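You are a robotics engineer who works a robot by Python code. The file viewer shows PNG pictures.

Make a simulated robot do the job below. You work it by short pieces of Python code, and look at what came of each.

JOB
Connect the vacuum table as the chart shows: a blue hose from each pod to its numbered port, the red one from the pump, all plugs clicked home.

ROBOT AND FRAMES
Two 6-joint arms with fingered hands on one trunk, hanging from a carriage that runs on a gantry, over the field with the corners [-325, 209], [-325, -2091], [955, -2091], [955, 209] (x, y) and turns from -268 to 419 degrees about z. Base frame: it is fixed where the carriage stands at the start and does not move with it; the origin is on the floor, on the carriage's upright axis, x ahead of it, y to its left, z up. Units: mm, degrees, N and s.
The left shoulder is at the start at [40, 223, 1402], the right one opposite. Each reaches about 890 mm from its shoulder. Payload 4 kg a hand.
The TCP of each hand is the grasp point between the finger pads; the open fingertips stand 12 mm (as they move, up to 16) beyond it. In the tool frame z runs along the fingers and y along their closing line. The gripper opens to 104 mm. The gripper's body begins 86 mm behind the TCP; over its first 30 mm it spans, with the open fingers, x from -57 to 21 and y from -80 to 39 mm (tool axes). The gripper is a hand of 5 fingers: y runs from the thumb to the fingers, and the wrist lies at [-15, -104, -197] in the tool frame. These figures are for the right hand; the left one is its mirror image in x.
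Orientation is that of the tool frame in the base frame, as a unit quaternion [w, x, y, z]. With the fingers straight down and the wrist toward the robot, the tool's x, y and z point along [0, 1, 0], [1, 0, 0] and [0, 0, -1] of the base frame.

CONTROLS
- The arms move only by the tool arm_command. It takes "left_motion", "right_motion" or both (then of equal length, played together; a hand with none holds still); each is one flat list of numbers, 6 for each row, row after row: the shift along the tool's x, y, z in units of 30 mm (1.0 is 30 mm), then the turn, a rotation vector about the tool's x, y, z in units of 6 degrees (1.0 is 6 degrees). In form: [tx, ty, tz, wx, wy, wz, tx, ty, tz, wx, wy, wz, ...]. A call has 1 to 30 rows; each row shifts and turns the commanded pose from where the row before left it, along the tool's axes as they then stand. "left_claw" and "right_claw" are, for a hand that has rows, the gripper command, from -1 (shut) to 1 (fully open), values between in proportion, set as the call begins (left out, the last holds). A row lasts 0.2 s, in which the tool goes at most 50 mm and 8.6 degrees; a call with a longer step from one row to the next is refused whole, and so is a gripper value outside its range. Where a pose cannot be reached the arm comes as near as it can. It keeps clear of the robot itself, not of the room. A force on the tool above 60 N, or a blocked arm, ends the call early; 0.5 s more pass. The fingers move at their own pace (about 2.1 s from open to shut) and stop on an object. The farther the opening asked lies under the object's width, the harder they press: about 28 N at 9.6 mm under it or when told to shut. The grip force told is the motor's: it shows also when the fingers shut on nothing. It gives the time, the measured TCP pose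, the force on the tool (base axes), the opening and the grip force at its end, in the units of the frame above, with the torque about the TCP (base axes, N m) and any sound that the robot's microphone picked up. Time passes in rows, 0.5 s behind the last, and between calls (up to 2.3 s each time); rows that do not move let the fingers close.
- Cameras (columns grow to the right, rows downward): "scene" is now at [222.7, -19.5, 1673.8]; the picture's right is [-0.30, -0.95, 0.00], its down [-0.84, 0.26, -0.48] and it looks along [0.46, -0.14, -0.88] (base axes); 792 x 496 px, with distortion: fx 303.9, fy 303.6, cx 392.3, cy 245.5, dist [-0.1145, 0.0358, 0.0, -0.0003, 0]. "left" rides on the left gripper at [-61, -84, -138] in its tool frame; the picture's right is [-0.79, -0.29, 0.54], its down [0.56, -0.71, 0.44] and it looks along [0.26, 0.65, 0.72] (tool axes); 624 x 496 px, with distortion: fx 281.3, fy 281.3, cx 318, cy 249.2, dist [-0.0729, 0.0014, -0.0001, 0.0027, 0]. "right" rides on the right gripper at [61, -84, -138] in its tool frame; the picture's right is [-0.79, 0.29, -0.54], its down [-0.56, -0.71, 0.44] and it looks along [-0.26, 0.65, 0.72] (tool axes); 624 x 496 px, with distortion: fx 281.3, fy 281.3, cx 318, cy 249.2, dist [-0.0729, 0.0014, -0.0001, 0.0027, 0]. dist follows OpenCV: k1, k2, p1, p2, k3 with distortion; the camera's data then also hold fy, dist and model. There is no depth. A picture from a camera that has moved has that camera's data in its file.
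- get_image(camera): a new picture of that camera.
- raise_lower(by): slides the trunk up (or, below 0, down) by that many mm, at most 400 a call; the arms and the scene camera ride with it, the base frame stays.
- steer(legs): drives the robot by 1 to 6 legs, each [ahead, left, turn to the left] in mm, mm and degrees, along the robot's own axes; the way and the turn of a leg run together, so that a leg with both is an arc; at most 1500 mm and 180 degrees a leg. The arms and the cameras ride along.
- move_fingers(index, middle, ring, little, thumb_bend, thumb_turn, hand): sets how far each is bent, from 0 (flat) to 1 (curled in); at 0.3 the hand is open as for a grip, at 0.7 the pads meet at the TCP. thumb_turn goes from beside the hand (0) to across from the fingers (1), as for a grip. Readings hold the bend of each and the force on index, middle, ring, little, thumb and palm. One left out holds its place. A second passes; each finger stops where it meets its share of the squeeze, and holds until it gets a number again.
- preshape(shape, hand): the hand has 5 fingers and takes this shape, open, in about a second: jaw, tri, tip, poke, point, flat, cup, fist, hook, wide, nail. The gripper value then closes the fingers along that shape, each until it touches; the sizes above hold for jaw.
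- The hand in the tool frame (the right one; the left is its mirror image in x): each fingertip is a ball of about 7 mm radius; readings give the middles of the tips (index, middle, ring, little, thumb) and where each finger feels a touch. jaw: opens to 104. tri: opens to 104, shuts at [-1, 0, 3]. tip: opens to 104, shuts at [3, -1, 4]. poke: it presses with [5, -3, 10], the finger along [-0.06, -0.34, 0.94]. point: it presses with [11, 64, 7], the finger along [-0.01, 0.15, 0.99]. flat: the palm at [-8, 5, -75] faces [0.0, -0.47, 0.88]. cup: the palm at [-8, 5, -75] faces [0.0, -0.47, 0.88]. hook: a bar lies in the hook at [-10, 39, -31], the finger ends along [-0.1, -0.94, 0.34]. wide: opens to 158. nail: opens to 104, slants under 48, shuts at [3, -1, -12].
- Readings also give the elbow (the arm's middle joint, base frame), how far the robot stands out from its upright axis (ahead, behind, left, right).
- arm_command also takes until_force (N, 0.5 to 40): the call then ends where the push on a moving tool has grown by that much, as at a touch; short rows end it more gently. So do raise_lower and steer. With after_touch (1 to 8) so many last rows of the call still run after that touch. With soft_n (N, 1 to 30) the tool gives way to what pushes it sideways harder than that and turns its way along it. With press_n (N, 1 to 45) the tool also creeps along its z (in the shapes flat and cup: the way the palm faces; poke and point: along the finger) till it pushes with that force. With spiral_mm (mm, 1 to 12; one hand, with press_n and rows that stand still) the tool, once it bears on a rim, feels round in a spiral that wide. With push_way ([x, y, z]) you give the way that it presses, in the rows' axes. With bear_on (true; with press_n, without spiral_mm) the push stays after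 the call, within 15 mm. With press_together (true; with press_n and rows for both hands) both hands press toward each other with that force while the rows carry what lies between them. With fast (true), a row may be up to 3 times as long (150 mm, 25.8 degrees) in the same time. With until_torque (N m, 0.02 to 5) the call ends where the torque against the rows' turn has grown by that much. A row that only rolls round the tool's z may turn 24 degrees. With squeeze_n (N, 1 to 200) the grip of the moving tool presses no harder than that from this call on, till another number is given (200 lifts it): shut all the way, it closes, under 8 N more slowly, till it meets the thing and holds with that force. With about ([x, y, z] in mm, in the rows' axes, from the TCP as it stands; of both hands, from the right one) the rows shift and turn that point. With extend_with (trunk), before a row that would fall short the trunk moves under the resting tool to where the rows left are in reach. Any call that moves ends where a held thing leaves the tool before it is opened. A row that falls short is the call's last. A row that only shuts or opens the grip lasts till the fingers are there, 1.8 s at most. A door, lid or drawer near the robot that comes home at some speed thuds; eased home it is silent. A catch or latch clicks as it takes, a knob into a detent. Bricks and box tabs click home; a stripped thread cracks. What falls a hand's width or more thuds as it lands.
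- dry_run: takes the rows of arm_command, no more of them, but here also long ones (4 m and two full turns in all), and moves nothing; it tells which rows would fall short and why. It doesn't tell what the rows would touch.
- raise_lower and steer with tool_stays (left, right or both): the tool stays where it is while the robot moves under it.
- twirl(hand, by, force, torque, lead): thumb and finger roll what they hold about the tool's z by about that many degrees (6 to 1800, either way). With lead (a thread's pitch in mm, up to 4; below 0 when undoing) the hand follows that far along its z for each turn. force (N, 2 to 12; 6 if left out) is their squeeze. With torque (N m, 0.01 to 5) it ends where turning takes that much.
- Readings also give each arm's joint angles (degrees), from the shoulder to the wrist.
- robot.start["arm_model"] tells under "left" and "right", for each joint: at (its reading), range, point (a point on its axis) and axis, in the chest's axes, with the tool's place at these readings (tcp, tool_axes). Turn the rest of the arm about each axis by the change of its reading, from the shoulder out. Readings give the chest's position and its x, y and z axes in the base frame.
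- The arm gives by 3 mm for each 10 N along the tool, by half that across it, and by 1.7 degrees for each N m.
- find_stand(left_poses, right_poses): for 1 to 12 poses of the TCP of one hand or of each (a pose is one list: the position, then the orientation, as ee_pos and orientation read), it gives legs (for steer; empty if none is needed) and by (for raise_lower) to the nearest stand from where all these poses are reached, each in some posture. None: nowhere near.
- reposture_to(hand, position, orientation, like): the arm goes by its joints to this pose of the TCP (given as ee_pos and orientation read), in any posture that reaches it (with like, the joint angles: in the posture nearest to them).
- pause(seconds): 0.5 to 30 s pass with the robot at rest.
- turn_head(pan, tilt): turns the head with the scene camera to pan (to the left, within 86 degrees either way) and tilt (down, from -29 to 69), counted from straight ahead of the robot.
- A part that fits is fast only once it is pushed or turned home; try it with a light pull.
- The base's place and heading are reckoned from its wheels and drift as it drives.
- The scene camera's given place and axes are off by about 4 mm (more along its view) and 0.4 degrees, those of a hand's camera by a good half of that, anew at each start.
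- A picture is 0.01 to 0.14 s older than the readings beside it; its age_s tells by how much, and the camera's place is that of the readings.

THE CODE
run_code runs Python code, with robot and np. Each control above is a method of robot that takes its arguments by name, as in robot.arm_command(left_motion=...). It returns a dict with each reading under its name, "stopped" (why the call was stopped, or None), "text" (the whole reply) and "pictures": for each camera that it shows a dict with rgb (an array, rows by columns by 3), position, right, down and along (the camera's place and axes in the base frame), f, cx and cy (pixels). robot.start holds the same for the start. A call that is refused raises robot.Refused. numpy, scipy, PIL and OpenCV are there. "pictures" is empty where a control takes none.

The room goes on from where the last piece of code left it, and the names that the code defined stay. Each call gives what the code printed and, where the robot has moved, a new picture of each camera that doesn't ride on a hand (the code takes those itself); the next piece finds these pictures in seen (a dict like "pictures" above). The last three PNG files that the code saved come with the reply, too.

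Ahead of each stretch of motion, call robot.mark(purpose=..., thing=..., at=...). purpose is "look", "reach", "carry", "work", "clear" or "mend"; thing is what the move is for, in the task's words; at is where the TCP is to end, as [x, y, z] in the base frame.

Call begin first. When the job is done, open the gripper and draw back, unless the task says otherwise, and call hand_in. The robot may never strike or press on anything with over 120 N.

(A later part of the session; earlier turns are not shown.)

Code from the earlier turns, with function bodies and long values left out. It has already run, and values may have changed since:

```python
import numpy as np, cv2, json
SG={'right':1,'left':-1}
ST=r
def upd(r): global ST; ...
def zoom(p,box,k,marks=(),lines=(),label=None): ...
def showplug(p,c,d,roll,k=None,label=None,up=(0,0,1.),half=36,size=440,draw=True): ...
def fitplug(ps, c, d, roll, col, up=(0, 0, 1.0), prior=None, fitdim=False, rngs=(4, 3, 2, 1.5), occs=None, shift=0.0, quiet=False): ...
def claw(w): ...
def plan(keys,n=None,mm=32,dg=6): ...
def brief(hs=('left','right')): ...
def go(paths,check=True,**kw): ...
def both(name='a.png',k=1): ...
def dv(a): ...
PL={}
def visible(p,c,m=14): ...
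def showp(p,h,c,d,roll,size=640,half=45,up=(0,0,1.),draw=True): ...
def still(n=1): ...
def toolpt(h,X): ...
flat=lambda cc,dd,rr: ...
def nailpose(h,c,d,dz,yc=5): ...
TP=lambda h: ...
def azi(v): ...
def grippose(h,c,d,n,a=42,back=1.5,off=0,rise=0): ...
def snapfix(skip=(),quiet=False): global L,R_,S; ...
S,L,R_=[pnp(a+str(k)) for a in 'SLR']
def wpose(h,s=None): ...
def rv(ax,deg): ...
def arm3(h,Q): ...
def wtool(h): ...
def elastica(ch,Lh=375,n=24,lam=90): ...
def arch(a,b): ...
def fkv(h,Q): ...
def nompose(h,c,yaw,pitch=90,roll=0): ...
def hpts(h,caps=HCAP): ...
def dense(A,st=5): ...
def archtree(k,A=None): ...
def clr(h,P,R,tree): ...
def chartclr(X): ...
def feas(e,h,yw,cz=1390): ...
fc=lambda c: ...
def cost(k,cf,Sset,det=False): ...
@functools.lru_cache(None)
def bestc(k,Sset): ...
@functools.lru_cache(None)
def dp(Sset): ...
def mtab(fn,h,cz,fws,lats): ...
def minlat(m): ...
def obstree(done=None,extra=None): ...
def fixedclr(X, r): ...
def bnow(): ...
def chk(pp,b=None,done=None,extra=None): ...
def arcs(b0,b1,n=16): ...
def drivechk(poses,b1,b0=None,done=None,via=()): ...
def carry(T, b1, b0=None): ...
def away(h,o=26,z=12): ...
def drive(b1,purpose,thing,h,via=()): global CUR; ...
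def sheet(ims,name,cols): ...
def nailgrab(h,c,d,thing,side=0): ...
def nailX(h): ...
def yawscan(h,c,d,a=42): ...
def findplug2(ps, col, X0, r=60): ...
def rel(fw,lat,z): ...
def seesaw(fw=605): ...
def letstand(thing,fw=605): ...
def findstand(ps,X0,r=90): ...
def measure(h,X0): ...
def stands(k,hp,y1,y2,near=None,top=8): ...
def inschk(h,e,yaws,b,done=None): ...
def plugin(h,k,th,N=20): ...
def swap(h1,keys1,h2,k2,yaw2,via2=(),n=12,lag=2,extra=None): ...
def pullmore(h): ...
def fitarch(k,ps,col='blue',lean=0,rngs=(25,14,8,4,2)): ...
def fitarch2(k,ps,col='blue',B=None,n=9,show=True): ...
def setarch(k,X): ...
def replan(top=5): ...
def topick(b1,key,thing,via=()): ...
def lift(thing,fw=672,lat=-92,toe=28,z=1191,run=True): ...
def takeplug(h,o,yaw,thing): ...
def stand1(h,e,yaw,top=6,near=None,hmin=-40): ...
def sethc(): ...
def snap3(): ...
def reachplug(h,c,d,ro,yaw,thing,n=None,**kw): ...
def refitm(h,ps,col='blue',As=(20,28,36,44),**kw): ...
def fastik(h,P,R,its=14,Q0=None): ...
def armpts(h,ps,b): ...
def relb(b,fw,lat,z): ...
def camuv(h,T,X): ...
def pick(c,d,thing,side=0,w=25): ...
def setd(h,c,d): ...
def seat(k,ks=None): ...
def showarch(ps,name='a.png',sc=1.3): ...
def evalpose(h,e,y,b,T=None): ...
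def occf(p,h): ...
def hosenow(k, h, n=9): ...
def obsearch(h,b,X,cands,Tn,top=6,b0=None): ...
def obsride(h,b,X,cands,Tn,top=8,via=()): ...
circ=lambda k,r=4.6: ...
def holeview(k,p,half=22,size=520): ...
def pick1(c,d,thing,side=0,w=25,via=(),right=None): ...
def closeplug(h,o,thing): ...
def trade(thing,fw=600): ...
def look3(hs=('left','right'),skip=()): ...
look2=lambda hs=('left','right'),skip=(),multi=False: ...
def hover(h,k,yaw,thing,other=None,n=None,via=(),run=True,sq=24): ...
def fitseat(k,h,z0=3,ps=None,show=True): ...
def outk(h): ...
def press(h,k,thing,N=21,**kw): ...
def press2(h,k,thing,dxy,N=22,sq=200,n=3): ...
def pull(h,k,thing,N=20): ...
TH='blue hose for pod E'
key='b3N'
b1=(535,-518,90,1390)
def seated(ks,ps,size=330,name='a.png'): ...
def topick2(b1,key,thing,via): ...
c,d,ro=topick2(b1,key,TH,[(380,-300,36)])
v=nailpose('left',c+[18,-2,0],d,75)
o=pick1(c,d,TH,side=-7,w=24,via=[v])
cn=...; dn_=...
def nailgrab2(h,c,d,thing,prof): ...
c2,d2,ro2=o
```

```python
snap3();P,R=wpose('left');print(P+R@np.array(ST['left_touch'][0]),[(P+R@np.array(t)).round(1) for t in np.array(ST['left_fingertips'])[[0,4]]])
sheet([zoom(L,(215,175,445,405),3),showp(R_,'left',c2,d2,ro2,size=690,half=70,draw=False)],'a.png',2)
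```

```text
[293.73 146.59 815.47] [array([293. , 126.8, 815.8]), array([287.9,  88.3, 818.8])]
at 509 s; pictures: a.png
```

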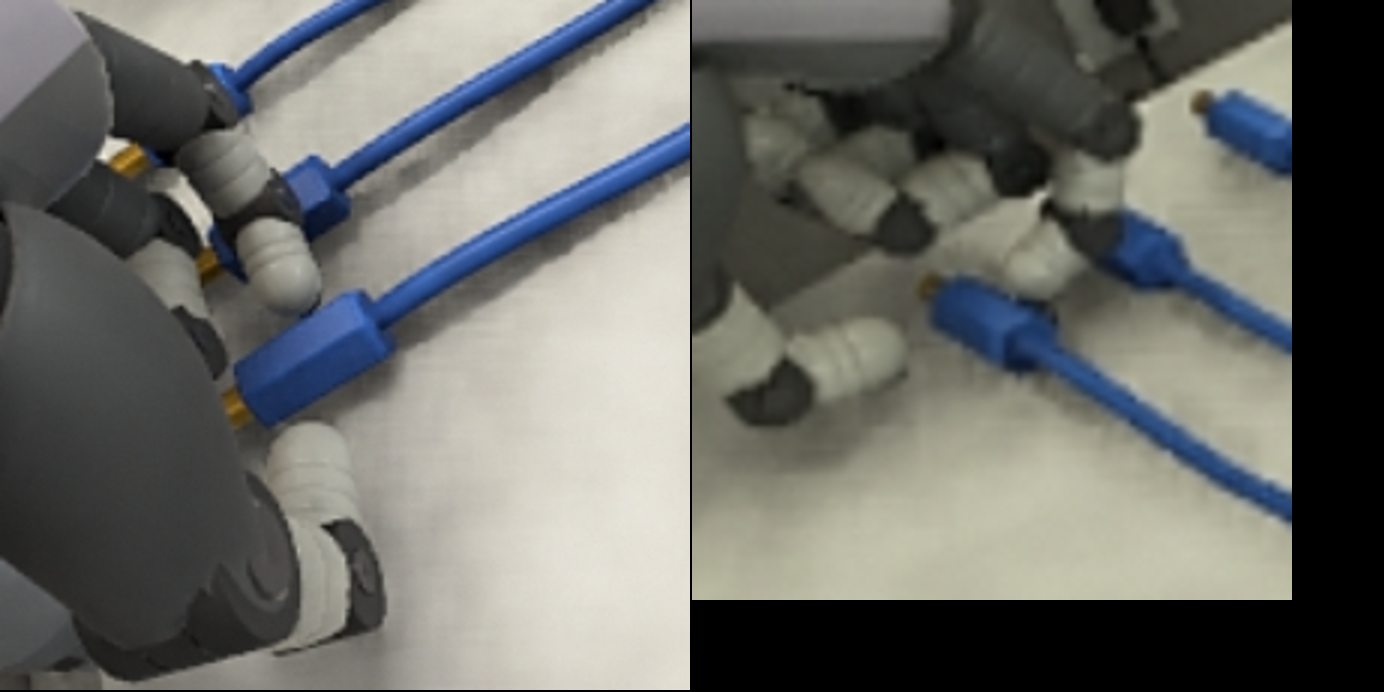

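```python
oc=[occf(L,'left'),occf(R_,'left')]
c3,d3,ro3=fitplug([L,R_],c2+[0,-6,-1],d2,0,'blue',prior=lambda a,b,r:np.r_[(a[2]-807.3)/.7,b[2]/.03],rngs=(6,5,4,3,2,1.5),shift=1.,occs=oc)
cn2,dn2,rn2=fitplug([L,R_],cn+[0,-5,1],dn_,25,'blue',prior=lambda a,b,r:np.r_[(a[2]-807.6)/.7,b[2]/.03],rngs=(6,5,4,3,2,1.5),shift=1.,occs=oc)
sheet([showplug(L,c3,d3,ro3),showplug(R_,c3,d3,ro3),showplug(L,cn2,dn2,rn2),showplug(R_,cn2,dn2,rn2)],'a.png',4)
```

```text
c [292.05 113.88 808.24] d [-1.   -0.01  0.01] roll -4 n [41, 24] sd [0.6 0.6 0.6 0.7 0.9 1.9] rms 0.69 [-0.9 -0.3  1.1  0.1]
c [293.36 151.66 807.66] d [-1.    0.05  0.  ] roll 29 n [31, 16] sd [0.7 0.9 0.6 1.3 1.4 2.3] rms 0.53 [-0.1 -0.2 -0.1  0.2]
at 509 s; pictures: a.png
```

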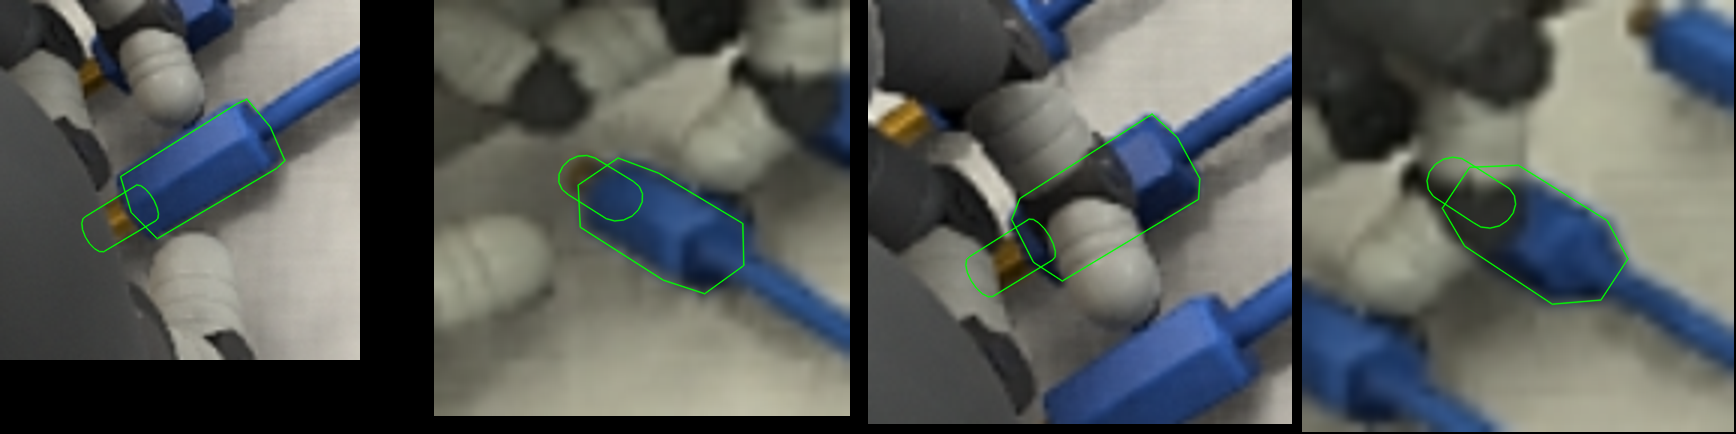

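```python
def nailfin(h,cc,d,thing):
    r=upd(robot.arm_command(**{h+'_motion':still(3)},press_n=3));brief([h]);print(ST.get(h+'_touch'))
    snap3();c3,d3,ro3=fitplug([L],cc,d,0,'blue',prior=flat,rngs=(6,5,4,3,2,1.5),occs=[occf(L,'left')])
    P,R=wpose(h);e=nailpose(h,c3,d3,0)[0]-P;print('to nominal',e.round(1),'plug yaw',azi(-d3).round(1),azi(-d).round(1));im=showp(L,'left',c3,d3,ro3,size=500)
    im2=showp(R_,'left',c3,d3,ro3,size=500,half=55,draw=False)
    if P[2]>798.5 or abs(e[0])>4.5 or abs(azi(-d3)-azi(R[:,1])+85)>16: sheet([im,im2],'a.png',2);print('not closed');return False
    sh=R.T@np.array([e[0]*.6,0,0.])/30
    r=upd(robot.arm_command(**{h+'_motion':[float(x) for x in list(np.r_[sh,0,0,0])+[0.]*18],h+'_claw':-1},squeeze_n=7,press_n=3));brief([h]);print(ST.get(h+'_touch'))
    snap3();sheet([im,zoom(L,(215,205,415,405),3),showp(R_,'left',c3,d3,ro3,size=500,half=55,draw=False)],'a.png',3);return True
P,R=wpose('left')
ps=[(P+np.array(v),R) for v in((0,-0.5,3.2),(0.5,-6,3.0),(1,-11,2.8),(1,-11.5,-4.5))]
robot.mark(purpose='mend',thing=TH,at=(P+[1,-11.5,-10]).round(0).tolist())
r=go({'left':ps},check=False)
nailfin('left',c3+[0,-12,-1],d3,TH)
```

```text
left err [ 0.9  1.  -1.1] 0.6 deg
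>> left joints allow a turn about the tool's z of: [50.0, -60.0]
left P [288.5  97.8 799.6] F [0.0, -0.4, -0.3] w 25.0 g 0.1 tips [-7.7, 19.1, -12.1] [-0.5, -20.0, -13.8] ff [0.0, 0.0, 0.0, 0.0, 0.1, 0.1] q [26.1, -3.3, 0.0, 50.2, -6.5, -39.6, 5.6]
left P [287.1  96.7 794.5] F [-0.8, 0.0, 0.2] w 24.8 g 0.0 tips [-7.7, 19.1, -12.1] [-0.5, -20.0, -13.8] ff [0.1, 0.0, 0.0, 0.0, 0.0, 0.0] q [26.4, -3.2, 0.0, 48.9, -6.6, -38.6, 5.8]
None
c [292.03  99.35 807.13] d [-0.99 -0.11 -0.  ] roll 2 n [34] sd [0.3 0.5 0.7 0.8 0.6 1.3] rms 0.49 
Traceback (most recent call last):
  File "code271", line 14, in <module>
    nailfin('left',c3+[0,-12,-1],d3,TH)
    ~~~~~~~^^^^^^^^^^^^^^^^^^^^^^^^^^^^
  File "code271", line 4, in nailfin
    P,R=wpose(h);e=nailpose(h,c3,d3,0)[0]-P;print('to nominal',e.round(1),'plug yaw',azi(-d3).round(1),azi(-d).round(1));im=showp(L,'left',c3,d3,ro3,size=500)
                                                                                     ^^^^^^^^^^^^^^
AttributeError: 'float' object has no attribute 'round'
at 512 s; pictures: scene
```

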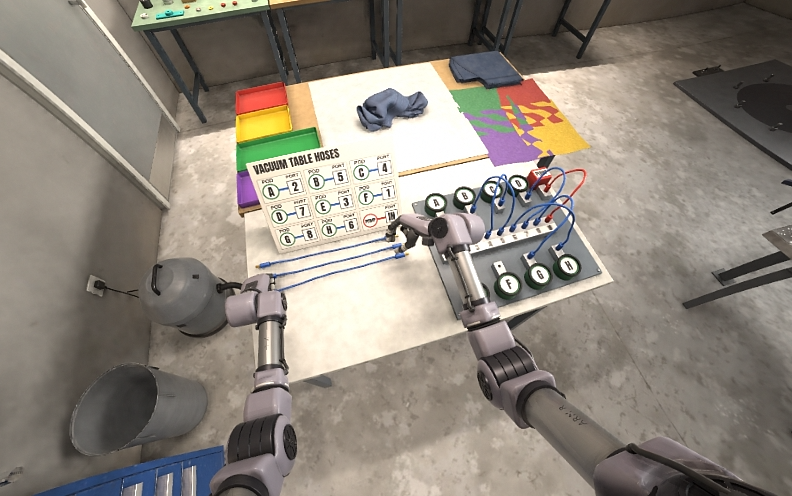

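```python
def nailclose(h,cc,d,thing):
    snap3();c3,d3,ro3=fitplug([L],cc,d,0,'blue',prior=flat,rngs=(6,5,4,3,2,1.5),occs=[occf(L,'left')])
    P,R=wpose(h);T=nailpose(h,c3,d3,0);e=T[0]-P;dy=(azi(T[1][:,1])-azi(R[:,1])+180)%360-180;print('to nominal',e.round(1),'yaw',round(dy,1));im=showp(L,'left',c3,d3,ro3,size=500)
    if P[2]>798.5 or abs(e[0])>4.5 or abs(dy)>14: sheet([im,showp(R_,'left',c3,d3,ro3,size=500,half=55,draw=False)],'a.png',2);print('not closed');return False
    sh=R.T@np.array([e[0]*.6,0,0.])/30;ro=R.T@np.array([0,0,np.clip(dy*.8,-8,8)])/6
    robot.mark(purpose='reach',thing=thing,at=P.round(0).tolist())
    r=upd(robot.arm_command(**{h+'_motion':[float(x) for x in list(np.r_[sh,ro])+[0.]*18],h+'_claw':-1},squeeze_n=7,press_n=3));brief([h]);print(ST.get(h+'_touch'))
    snap3();sheet([im,zoom(L,(215,205,415,405),3),showp(R_,'left',c3,d3,ro3,size=500,half=55,draw=False)],'a.png',3);return True
nailclose('left',np.array([292,99.4,807.1]),np.array([-.99,-.11,0]),TH)
```

```text
c [292.07  99.33 807.13] d [-0.99 -0.11 -0.  ] roll 2 n [34] sd [0.3 0.5 0.7 0.8 0.6 1.3] rms 0.49 
to nominal [0.3 3.6 0.5] yaw 9.0
left P [289.1  96.9 794.9] F [1.5, -0.9, 2.1] w 13.8 g 7.3 tips [-6.4, 11.2, -12.1] [-0.8, -15.1, -13.5] ff [5.6, 0.0, 0.0, 0.1, 5.4, 0.1] q [26.3, -4.4, 0.0, 47.0, -15.8, -37.7, 18.7]
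[[-6.6, 6.9, -11.5], None, None, None, [-1.0, -10.2, -11.6]]
at 513 s; pictures: scene, a.png
```

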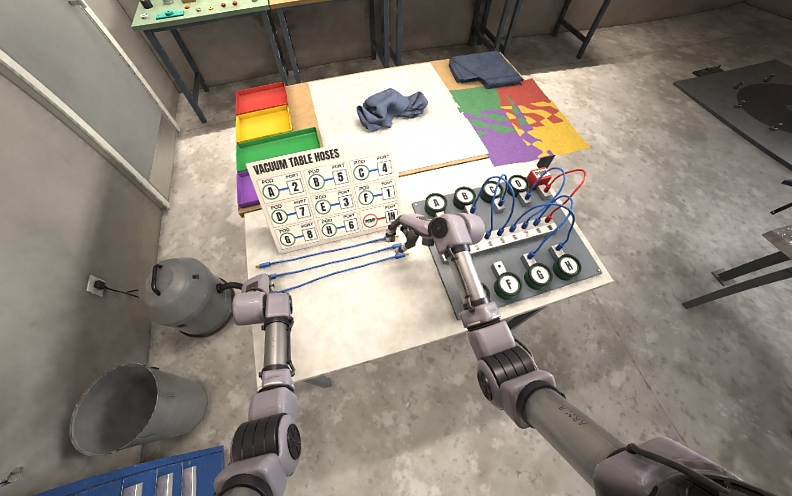

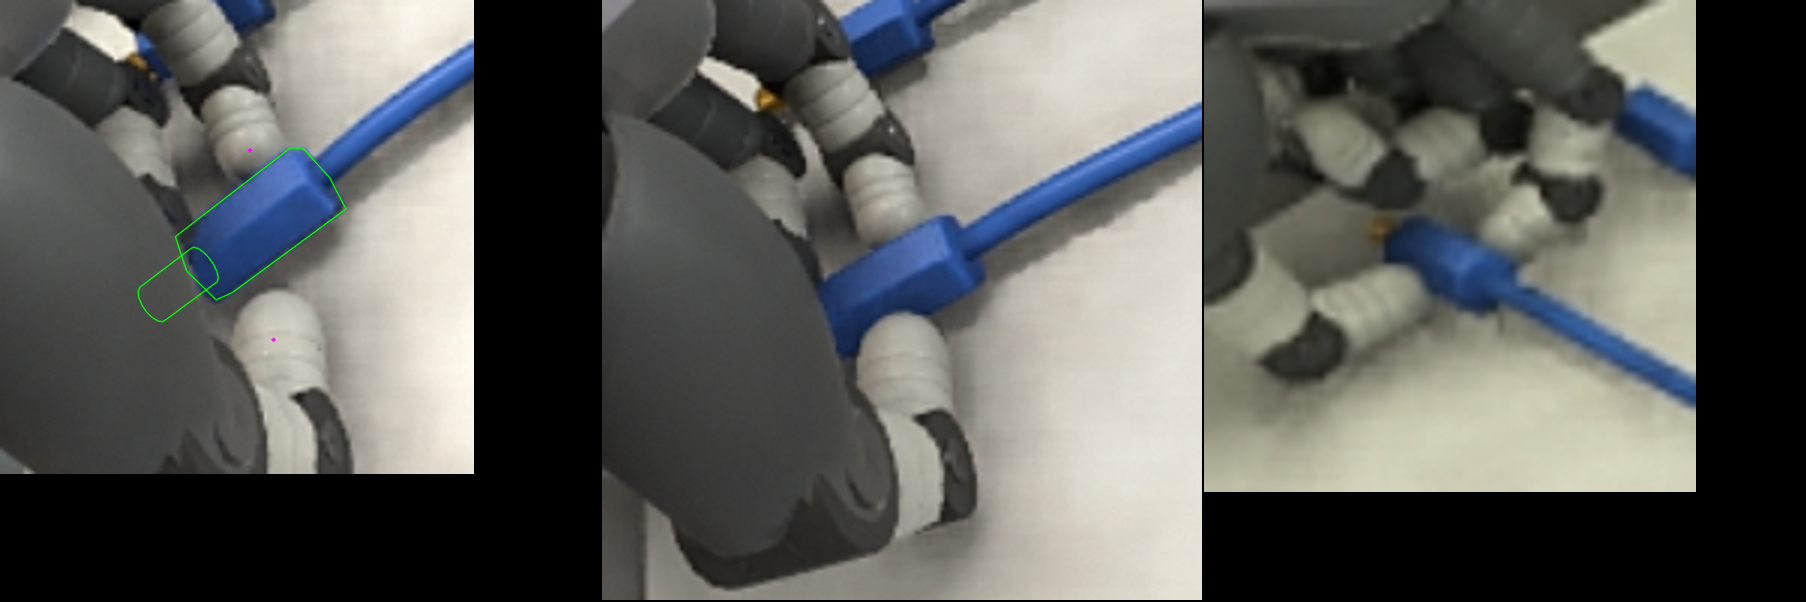

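```python
o=lift(TH,fw=672)
```

```text
left marg [9, 9, 9, 8, 8, 7, 7, 7, 7, 6, 6, 6, 6, 6, 6, 6, 6, 5, 5, 5, 5, 4, 4, 4, 4, 3] J4min 49 J6 -92 -39
   hoses [585, 585, 585, 583, 581, 579, 576, 576, 576, 576, 576, 576, 577, 578, 578, 578, 578, 572, 567, 563, 559, 556, 554, 551, 549, 548] 
   fixed [99, 102, 106, 109, 112, 116, 120, 125, 130, 135, 140, 146, 152, 158, 165, 171, 177, 183, 189, 195, 200, 205, 209, 213, 217, 220]
right marg [14, 14, 14, 14, 14, 14, 14, 14, 14, 14, 14, 14, 14, 14, 14, 14, 13, 12, 11, 10, 9, 8, 8, 8, 8, 9] J4min 65 J6 -66 -61
   hoses [164, 164, 164, 164, 164, 164, 164, 164, 164, 164, 164, 164, 164, 164, 164, 164, 169, 177, 185, 191, 195, 197, 196, 192, 188, 186] 
   fixed [145, 145, 145, 145, 145, 145, 145, 145, 145, 145, 145, 145, 145, 145, 145, 145, 152, 160, 167, 162, 158, 153, 149, 145, 143, 135]
   hands [278, 278, 279, 279, 278, 278, 278, 281, 285, 284, 282, 280, 278, 276, 273, 270, 265, 260, 254, 246, 237, 229, 222, 217, 213, 211]
left err [ 1.7 -1.3 -1. ] 0.2 deg
right err [1.5 0.8 1.5] 0.4 deg
>> left joints allow a turn about the tool's z of: [70.0, -10.0]
>> right joints allow a turn about the tool's z of: [100.0, -30.0]
left P [ 433.6  153.8 1177.4] F [0.1, -0.2, 0.3] w 10.0 g 11.5 tips [-6.8, 9.9, -12.2] [-0.4, -15.2, -13.7] ff [9.4, 0.1, 0.0, 0.1, 9.4, 0.1] q [51.4, -18.8, 0.0, 76.9, -5.4, -92.6, -20.5]
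right P [599.4  70.8 877.7] F [0.2, 0.5, -0.4] w 32.6 g 0.1 tips [7.6, 24.0, 3.9] [-0.4, -24.3, 2.4] ff [0.0, 0.0, 0.1, 0.1, 0.1, 0.0] q [24.8, -4.3, 0.0, 65.4, 42.1, -61.7, -10.4]
[[-6.7, 6.0, -13.7], None, None, None, [-1.2, -9.9, -10.7]]
[540.94  79.78 838.  ] 0.8196457599017409
  roll0 0 -> -9 [541.8  80.5 829.6] [ 0.03  0.02 -1.  ] 67.5
  roll0 20 -> 11 [541.8  80.6 830.2] [ 0.05  0.02 -1.  ] 44.5
  roll0 40 -> 50 [541.8  80.5 829.7] [ 0.03  0.02 -1.  ] 70.0
tip [542.64  81.1  801.87] lean 2.158418362833525
flats [-50, -110, -171, 130, 70, 9]
[(90, -1, 58, 819), (96, 1, 55, 819), (102, 4, 50, 819), (108, 7, 43, 818), (114, 11, 31, 818)]
at 519 s; pictures: scene, b.png, a.png
```

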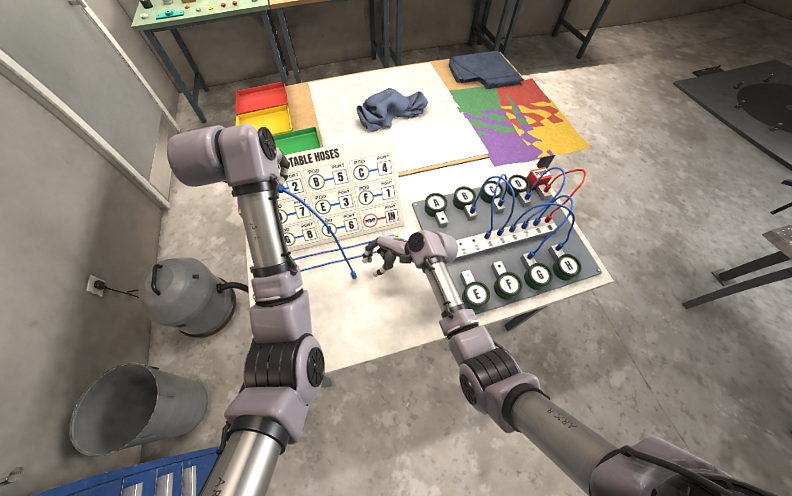

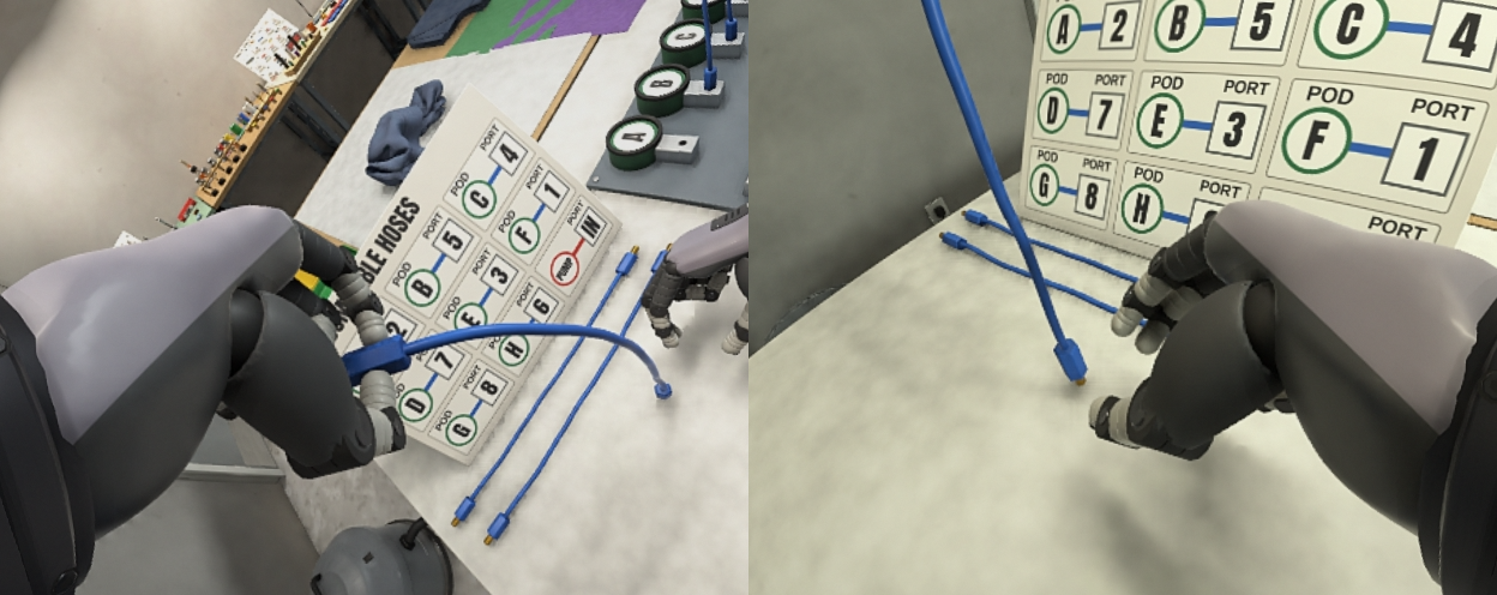

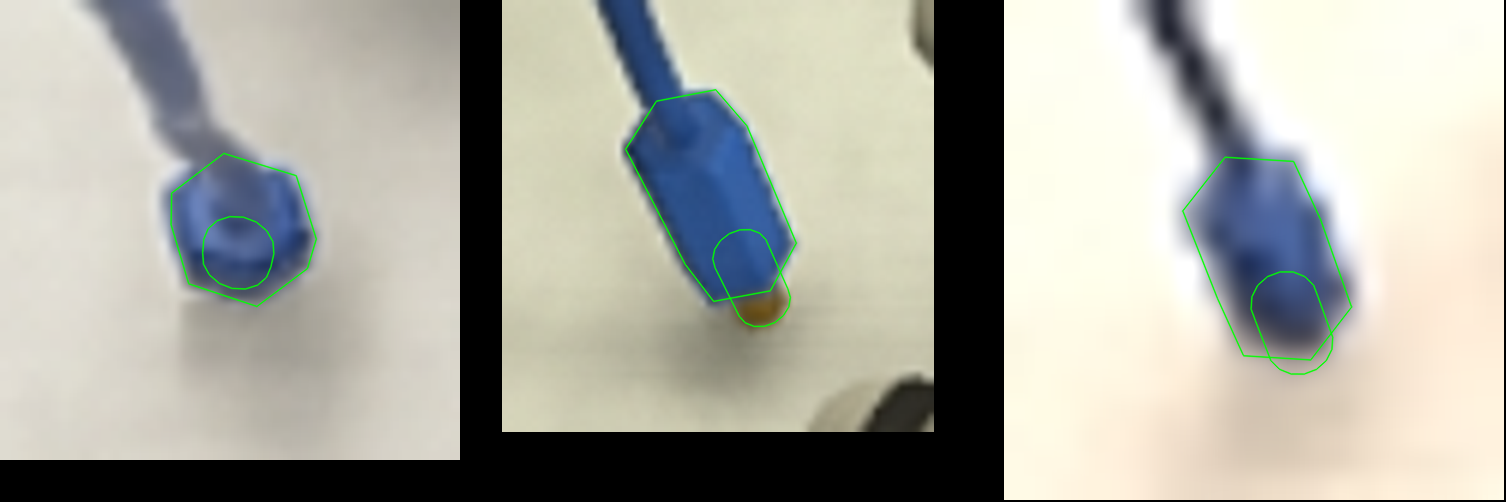

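```python
takeplug('right',o,112,TH)
```

```text
right marg [9, 10, 11, 12, 12, 11, 9] J4min 35 J6 -60 -52
   hoses [184, 183, 185, 191, 200, 210, 217] 
   fixed [128, 118, 107, 100, 97, 99, 102]
right err [ 0.5 -2.  -0.5] 0.2 deg
>> right joints allow a turn about the tool's z of: [40.0, 0.0]
right P [542.8  79.8 835.9] F [0.1, 0.2, -0.5] w 31.9 g 0.0 tips [8.1, 23.3, 5.0] [-0.6, -24.0, 2.7] ff [0.0, 0.0, 0.0, 0.0, 0.0, 0.0] q [37.3, -8.1, 0.0, 37.0, 45.8, -52.1, -27.0]
c [543.35  82.48 829.  ] d [ 0.06  0.08 -0.99] roll 51 n [19] sd [0.8 0.7 1.2 1.5 1.8 2.2] rms 0.71 
in tool [-3.2  1.1  4.4] [-0.68  0.04  0.73] [[8.1, 23.3, 5.0], [-10.3, 23.6, 4.2], [-26.0, -6.7, -54.5], [-42.2, -9.5, -62.6], [-0.6, -24.0, 2.7]]
right err [-1.2  1.  -0.6] 0.1 deg
>> right joints allow a turn about the tool's z of: [70.0, 0.0]
right P [543.3  84.3 834.6] F [0.1, -0.6, 0.4] w 7.9 g 12.2 tips [5.1, 10.7, 4.1] [0.4, -13.3, 3.6] ff [5.7, 5.8, 0.0, 0.0, 11.4, 0.1] q [37.6, -8.0, 0.0, 36.9, 45.8, -52.2, -26.9]
[[5.1, 10.7, 4.1], [-10.1, 9.3, 4.4], [-25.8, -7.3, -57.5], [-41.8, -9.4, -65.2], [0.4, -13.3, 3.6]] [[5.9, 7.6, 2.6], [-7.9, 6.2, 9.9], None, None, [0.1, -8.2, 3.9]]
right in hand [-3.5  0.4  4.9] [-0.68  0.04  0.73] [-0.24 -0.96 -0.17]
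c [542.61  81.22 829.23] d [-0.05 -0.05 -1.  ] roll 5 n [34, 20] sd [0.4 0.4 0.6 0.6 0.7 1.5] rms 0.61 [-0.1  0.1 -0.4  0. ]
right in hand [-2.5 -0.5  5.4] [-0.56 -0.04  0.83] [-0.15 -0.98 -0.15]
at 523 s; pictures: scene, a.png, b.png
```

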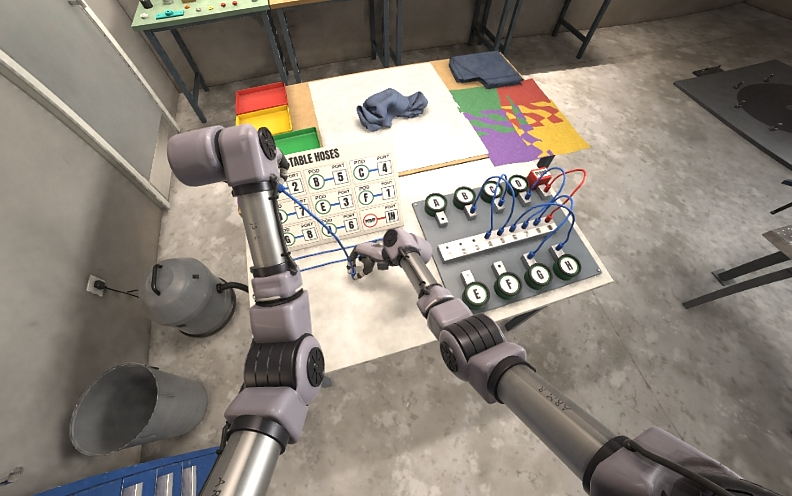

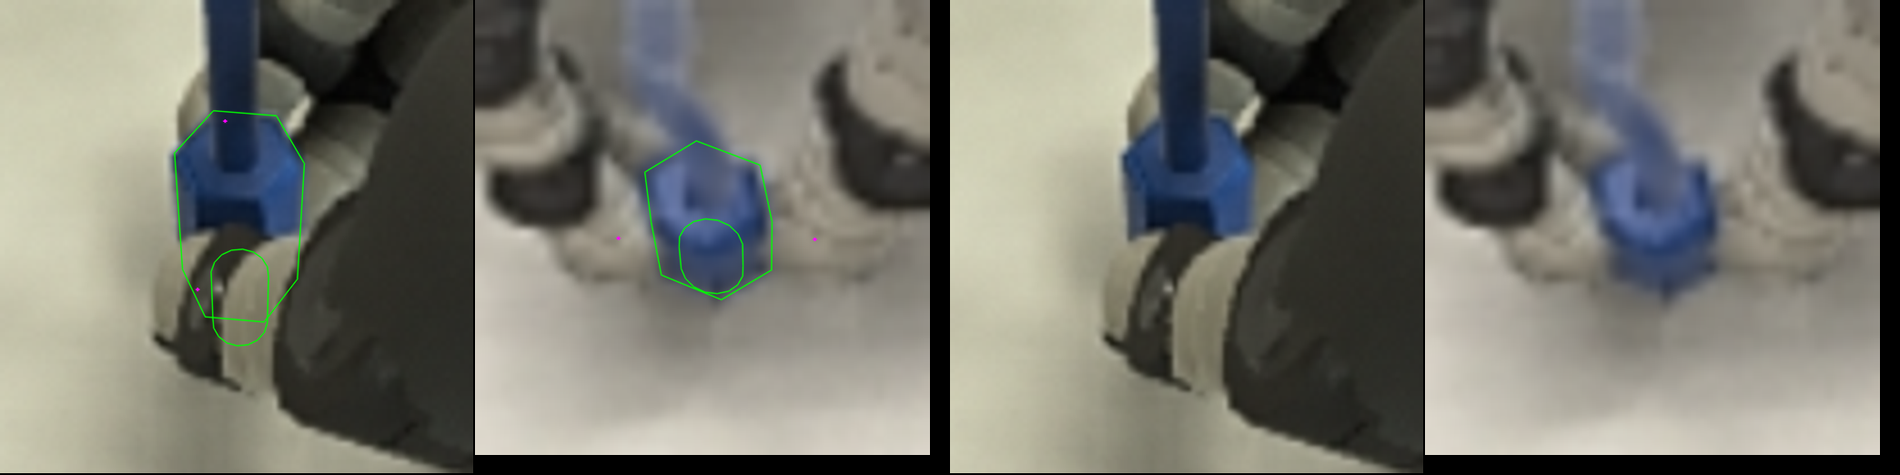

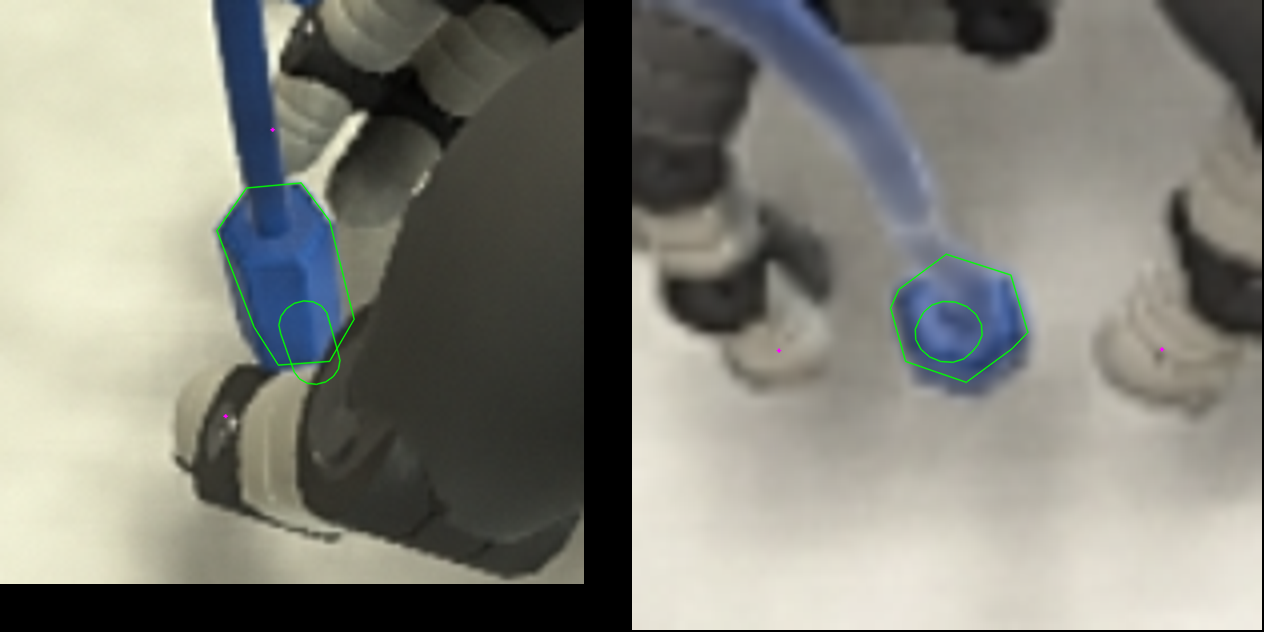

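```python
o=trade(TH,fw=604)
```

```text
left marg [4, 4, 5, 5, 6, 6, 6, 6, 6, 5, 5, 5, 5, 5, 4, 4, 4, 3, 3, 2, 2, 2] J4min 54 J6 -94 -46
   hoses [551, 556, 562, 568, 573, 577, 580, 580, 579, 579, 580, 580, 574, 563, 549, 533, 518, 503, 487, 473, 461, 451] 
   fixed [219, 220, 221, 222, 222, 221, 219, 214, 205, 195, 183, 172, 162, 153, 143, 136, 129, 123, 118, 115, 112, 110]
right marg [8, 7, 6, 5, 4, 3, 2, 2, 2, 4, 4, 3, 3, 3, 2, 2, 2, 1, 1, 1, 1, 1] J4min 43 J6 -90 -54
   hoses [216, 217, 219, 222, 226, 232, 239, 243, 245, 241, 235, 238, 247, 258, 271, 283, 294, 305, 314, 323, 330, 335] 
   fixed [107, 114, 121, 129, 137, 145, 154, 161, 166, 169, 172, 177, 182, 188, 193, 198, 203, 207, 210, 213, 215, 217]
   hands [184, 187, 188, 191, 192, 192, 191, 192, 198, 204, 206, 205, 209, 206, 199, 193, 188, 182, 175, 168, 162, 158]
left err [-3.  -0.2  1.9] 0.3 deg
right err [-2.4 -0.3 -0.4] 0.2 deg
>> left joints allow a turn about the tool's z of: [30.0, 0.0]
>> right joints allow a turn about the tool's z of: [0.0, -90.0]
left P [495.5  75.9 827.8] F [-0.3, -0.5, 0.3] w 2.3 g 11.3 tips [-6.0, 6.1, -11.7] [0.3, -11.0, -13.2] ff [10.8, 0.0, 0.1, 0.0, 10.5, 0.0] q [25.2, -11.7, 0.0, 56.0, 26.5, -47.5, -8.6]
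right P [ 639.   130.2 1129. ] F [0.5, 0.4, -0.1] w 7.1 g 11.8 tips [5.1, 10.7, 4.1] [0.8, -13.5, 2.7] ff [5.5, 7.7, 0.0, 0.0, 11.4, 0.1] q [41.9, -18.3, 0.0, 85.5, -6.6, -90.2, -16.7]
grip?
at 529 s; pictures: scene, b.png
```

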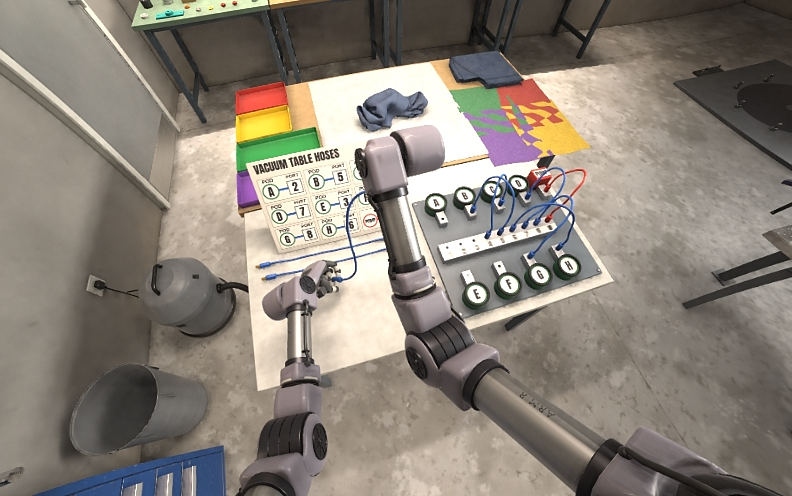

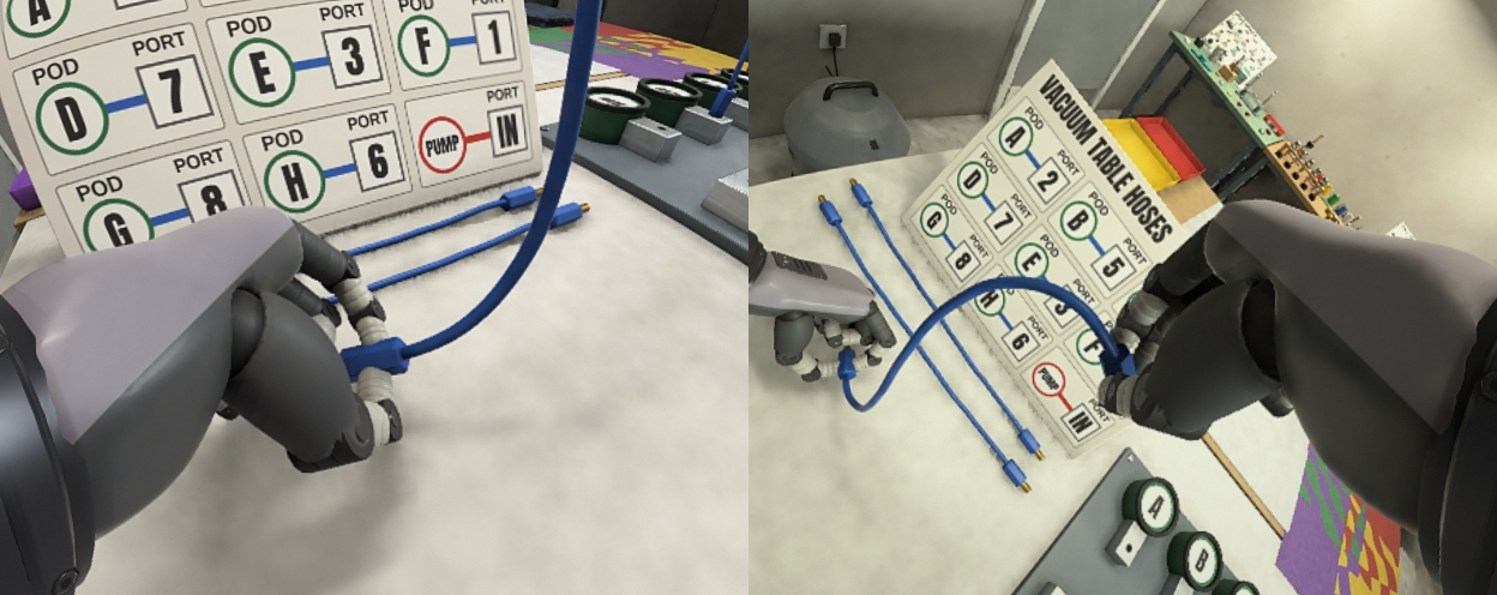

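```python
letstand(TH,604);print(ST['right_fingertips'],ST['right_touch'],ST['right_grasp_force']);o=measure('left',rel(604,-15,828))
```

```text
left err [ 1.5  0.4 -0.9] 0.3 deg
>> left joints allow a turn about the tool's z of: [30.0, -30.0]
left P [477.5  73.4 859.3] F [0.5, -0.8, 0.3] w 41.2 g 0.0 tips [-8.8, 26.8, -12.8] [0.5, -28.2, -13.0] ff [0.0, 0.0, 0.1, 0.0, 0.0, 0.0] q [25.2, -7.0, 0.0, 62.0, 37.5, -56.9, -10.0]
[[5.8, 10.2, 4.0], [-9.9, 6.5, 2.9], [-26.9, -4.2, -65.9], [-43.0, -7.2, -70.5], [0.8, -13.5, 2.7]] [[5.9, 6.3, 2.4], [-7.7, 4.2, 8.0], None, None, [-1.2, -8.6, 3.6]] 11.2
[485.71  86.43 832.  ] 0.8629872283727972
  roll0 0 -> -17 [484.3  84.9 827.9] [-0.09 -0.05 -0.99] 67.4
  roll0 20 -> 35 [484.   84.8 828.3] [-0.1  -0.05 -0.99] 65.9
  roll0 40 -> 43 [484.3  84.9 827.8] [-0.09 -0.05 -0.99] 67.3
tip [481.77  83.36 800.21] lean 6.029226543133336
flats [17, -43, -103, -163, 137, 77]
[(72, 11, 35, 816), (78, 8, 45, 816), (84, 5, 52, 816), (90, 2, 56, 816), (96, 0, 59, 816), (102, -3, 60, 817)]
at 533 s; pictures: scene, b.png, a.png
```

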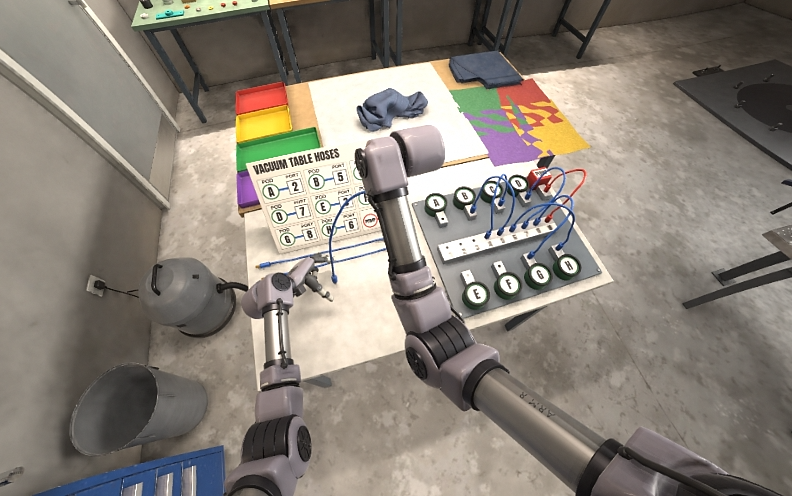

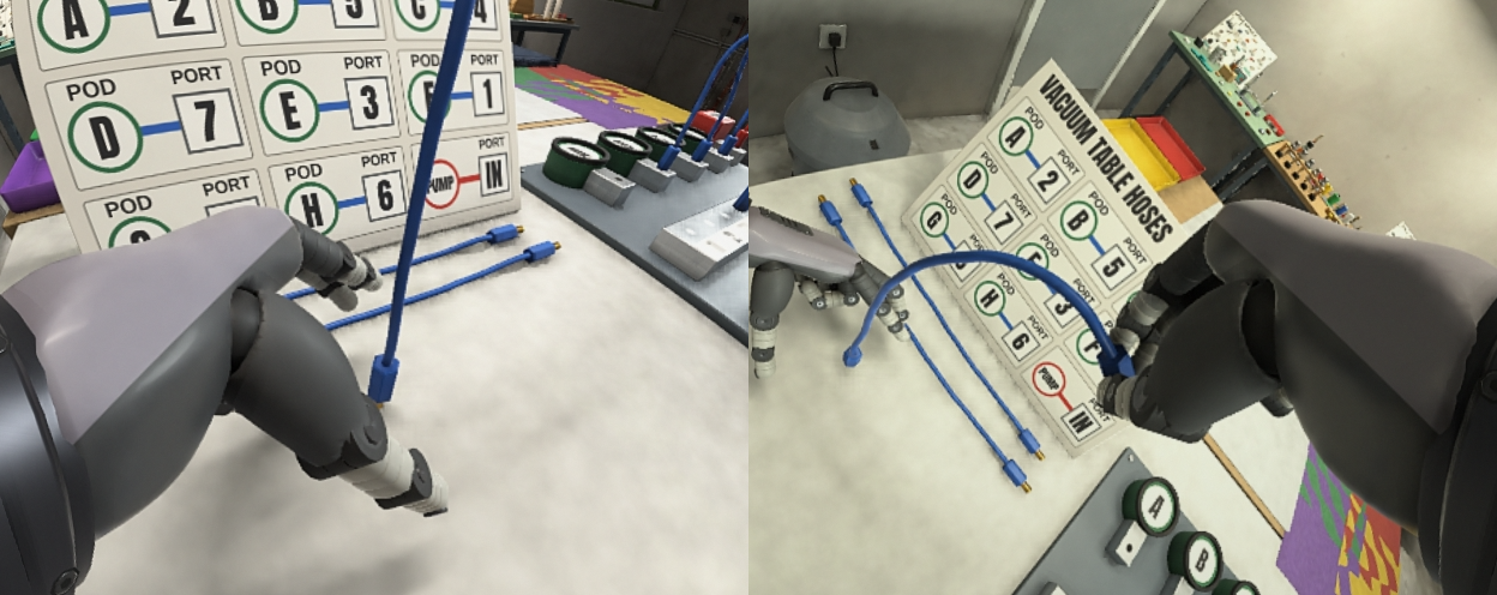

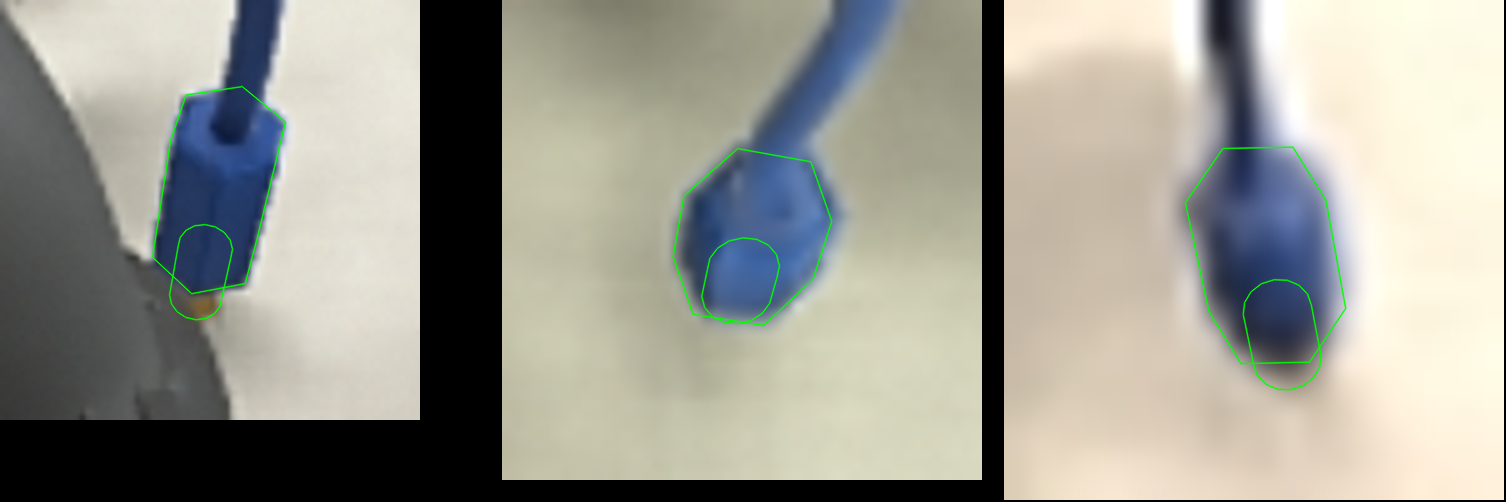

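```python
def reachplug(h,c,d,ro,yaw,thing,n=None,**kw):
    nn=dv(yaw);g=grippose(h,c,d,nn,a=40,back=2.5);ks=[grippose(h,c,d,nn,a=40,back=2.5,off=24,rise=6),g]
    if np.linalg.norm((wpose(h)[0]-g[0])[:2])<24: ks=[((wpose(h)[0]*[.3,.3,.6]+g[0]*[.7,.7,.4]),g[1]),g]
    pp=plan({h:ks})
    if len(pp[h])<7: pp=plan({h:ks},n=7)
    chk(pp);robot.mark(purpose='reach',thing=thing,at=pp[h][-1][0].round(0).tolist())
    r=go(pp,**{h+'_claw':claw(32)},**kw)
    if not r: return None
    snap3();own,oth=(R_,L) if h=='right' else (L,R_)
    c2,d2,ro2=fitplug([own,oth],c,d,ro,'blue',up=(1,0,0),prior=lambda a,b,r:np.r_[(a-c)/2,(b-d)/np.radians(2),(r-ro)/5],occs=[occf(own,h),None],shift=1.5)
    c2,d2,ro2=fitplug([own],c2,d2,ro2,'blue',up=(1,0,0),prior=lambda a,b,r:np.r_[(a-c2)/1.5,(b-d2)/np.radians(.7),(r-ro2)/3],occs=[occf(own,h)],rngs=(2,1.5))
    print('in tool',toolpt(h,c2).round(1),wpose(h)[1].T@d2,ST[h+'_fingertips'])
    sheet([showp(own,h,c2,d2,ro2,up=(1,0,0)),showp(oth,h,c2,d2,ro2,up=(1,0,0))],'a.png',2);return c2,d2,ro2
takeplug('left',o,78,TH)
replan(6)
```

```text
left marg [7, 7, 7, 7, 7, 8, 8] J4min 46 J6 -56 -52
   hoses [472, 470, 468, 467, 466, 465, 465] 
   fixed [123, 120, 115, 110, 106, 102, 100]
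left err [0.3 0.4 0.1] 0.5 deg
>> left joints allow a turn about the tool's z of: [20.0, -70.0]
left P [484.1  86.8 834.6] F [-0.8, 0.1, -0.1] w 32.3 g 0.0 tips [-7.3, 20.5, 4.2] [-0.1, -21.9, 2.1] ff [0.0, 0.0, 0.0, 0.0, 0.1, 0.0] q [31.9, -8.2, 0.0, 47.9, 34.6, -52.3, -11.1]
c [484.44  84.17 828.22] d [-0.08 -0.07 -0.99] roll -19 n [25, 20] sd [0.8 0.8 1.3 0.6 0.5 1.2] rms 0.46 [ 0.6  0.7  1.  -1.1]
c [484.34  83.4  828.67] d [-0.08 -0.07 -0.99] roll -18 n [25] sd [0.4 0.5 1.1 0.6 0.5 1.2] rms 0.36 
in tool [ 3.2 -2.1  4.8] [ 0.64 -0.02  0.77] [[-7.3, 20.5, 4.2], [10.5, 21.6, 3.3], [26.2, -7.3, -55.7], [42.2, -9.9, -62.2], [-0.1, -21.9, 2.1]]
left err [-1.2  0.1 -1. ] 0.0 deg
>> left joints allow a turn about the tool's z of: [20.0, -70.0]
left P [482.2  84.8 833.9] F [0.1, -0.5, 1.1] w 9.5 g 12.1 tips [-6.2, 11.2, 4.0] [-1.3, -10.4, 1.6] ff [5.0, 7.0, 0.0, 0.1, 11.4, 0.0] q [31.5, -8.1, 0.0, 48.7, 34.5, -52.7, -10.8]
[[-6.2, 11.2, 4.0], [10.3, 11.9, 3.3], [25.7, -6.6, -61.0], [42.4, -9.4, -66.3], [-1.3, -10.4, 1.6]] [[-3.5, 7.5, 1.2], [9.4, 7.3, 3.7], None, None, [1.0, -5.6, 1.2]]
left in hand [ 1.6 -1.2  7.4] [ 0.64 -0.02  0.77] [-0.67  0.49  0.56]
c [483.23  87.05 827.59] d [ 0.02 -0.19 -0.98] roll 22 n [23, 16] sd [0.3 0.5 0.8 1.3 0.9 2.1] rms 0.86 [-0.2 -0.1 -0.   0.3]
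left in hand [3.6 2.3 7. ] [ 0.53 -0.12  0.84] [-0.83  0.15  0.55]
3.6 ('E', 'A', 'F') {'E': np.float64(3.6), 'A': np.float64(12.1), 'F': np.float64(13.4)}
E 3
    (1.0, 'right', 45, 45, True, 77, 'clr', 104, 18, 'own', 17, 13, False)
    (1.1, 'right', 60, 45, True, 84, 'clr', 96, 18, 'own', 18, 13, False)
    (1.2, 'right', 75, 45, True, 92, 'clr', 83, 18, 'own', 19, 13, False)
    (1.3, 'right', 45, 30, True, 69, 'clr', 104, 16, 'own', 17, 13, False)
    (1.3, 'right', 90, 45, True, 99, 'clr', 65, 18, 'own', 20, 13, False)
    (1.4, 'right', 60, 30, True, 77, 'clr', 96, 16, 'own', 18, 13, False)
A 2
    (2.6, 'left', 45, -45, False, -10, 'clr', 77, 18, 'own', 12, 13, False)
    (2.6, 'left', 60, -45, False, -3, 'clr', 79, 18, 'own', 11, 13, False)
F 1
    (0.1, 'right', 45, 75, True, 8, 'clr', 32, 23, 'own', 19, 22, False)
    (0.2, 'right', 45, 60, True, 1, 'clr', 32, 20, 'own', 19, 21, False)
at 537 s; pictures: scene, a.png, b.png
```

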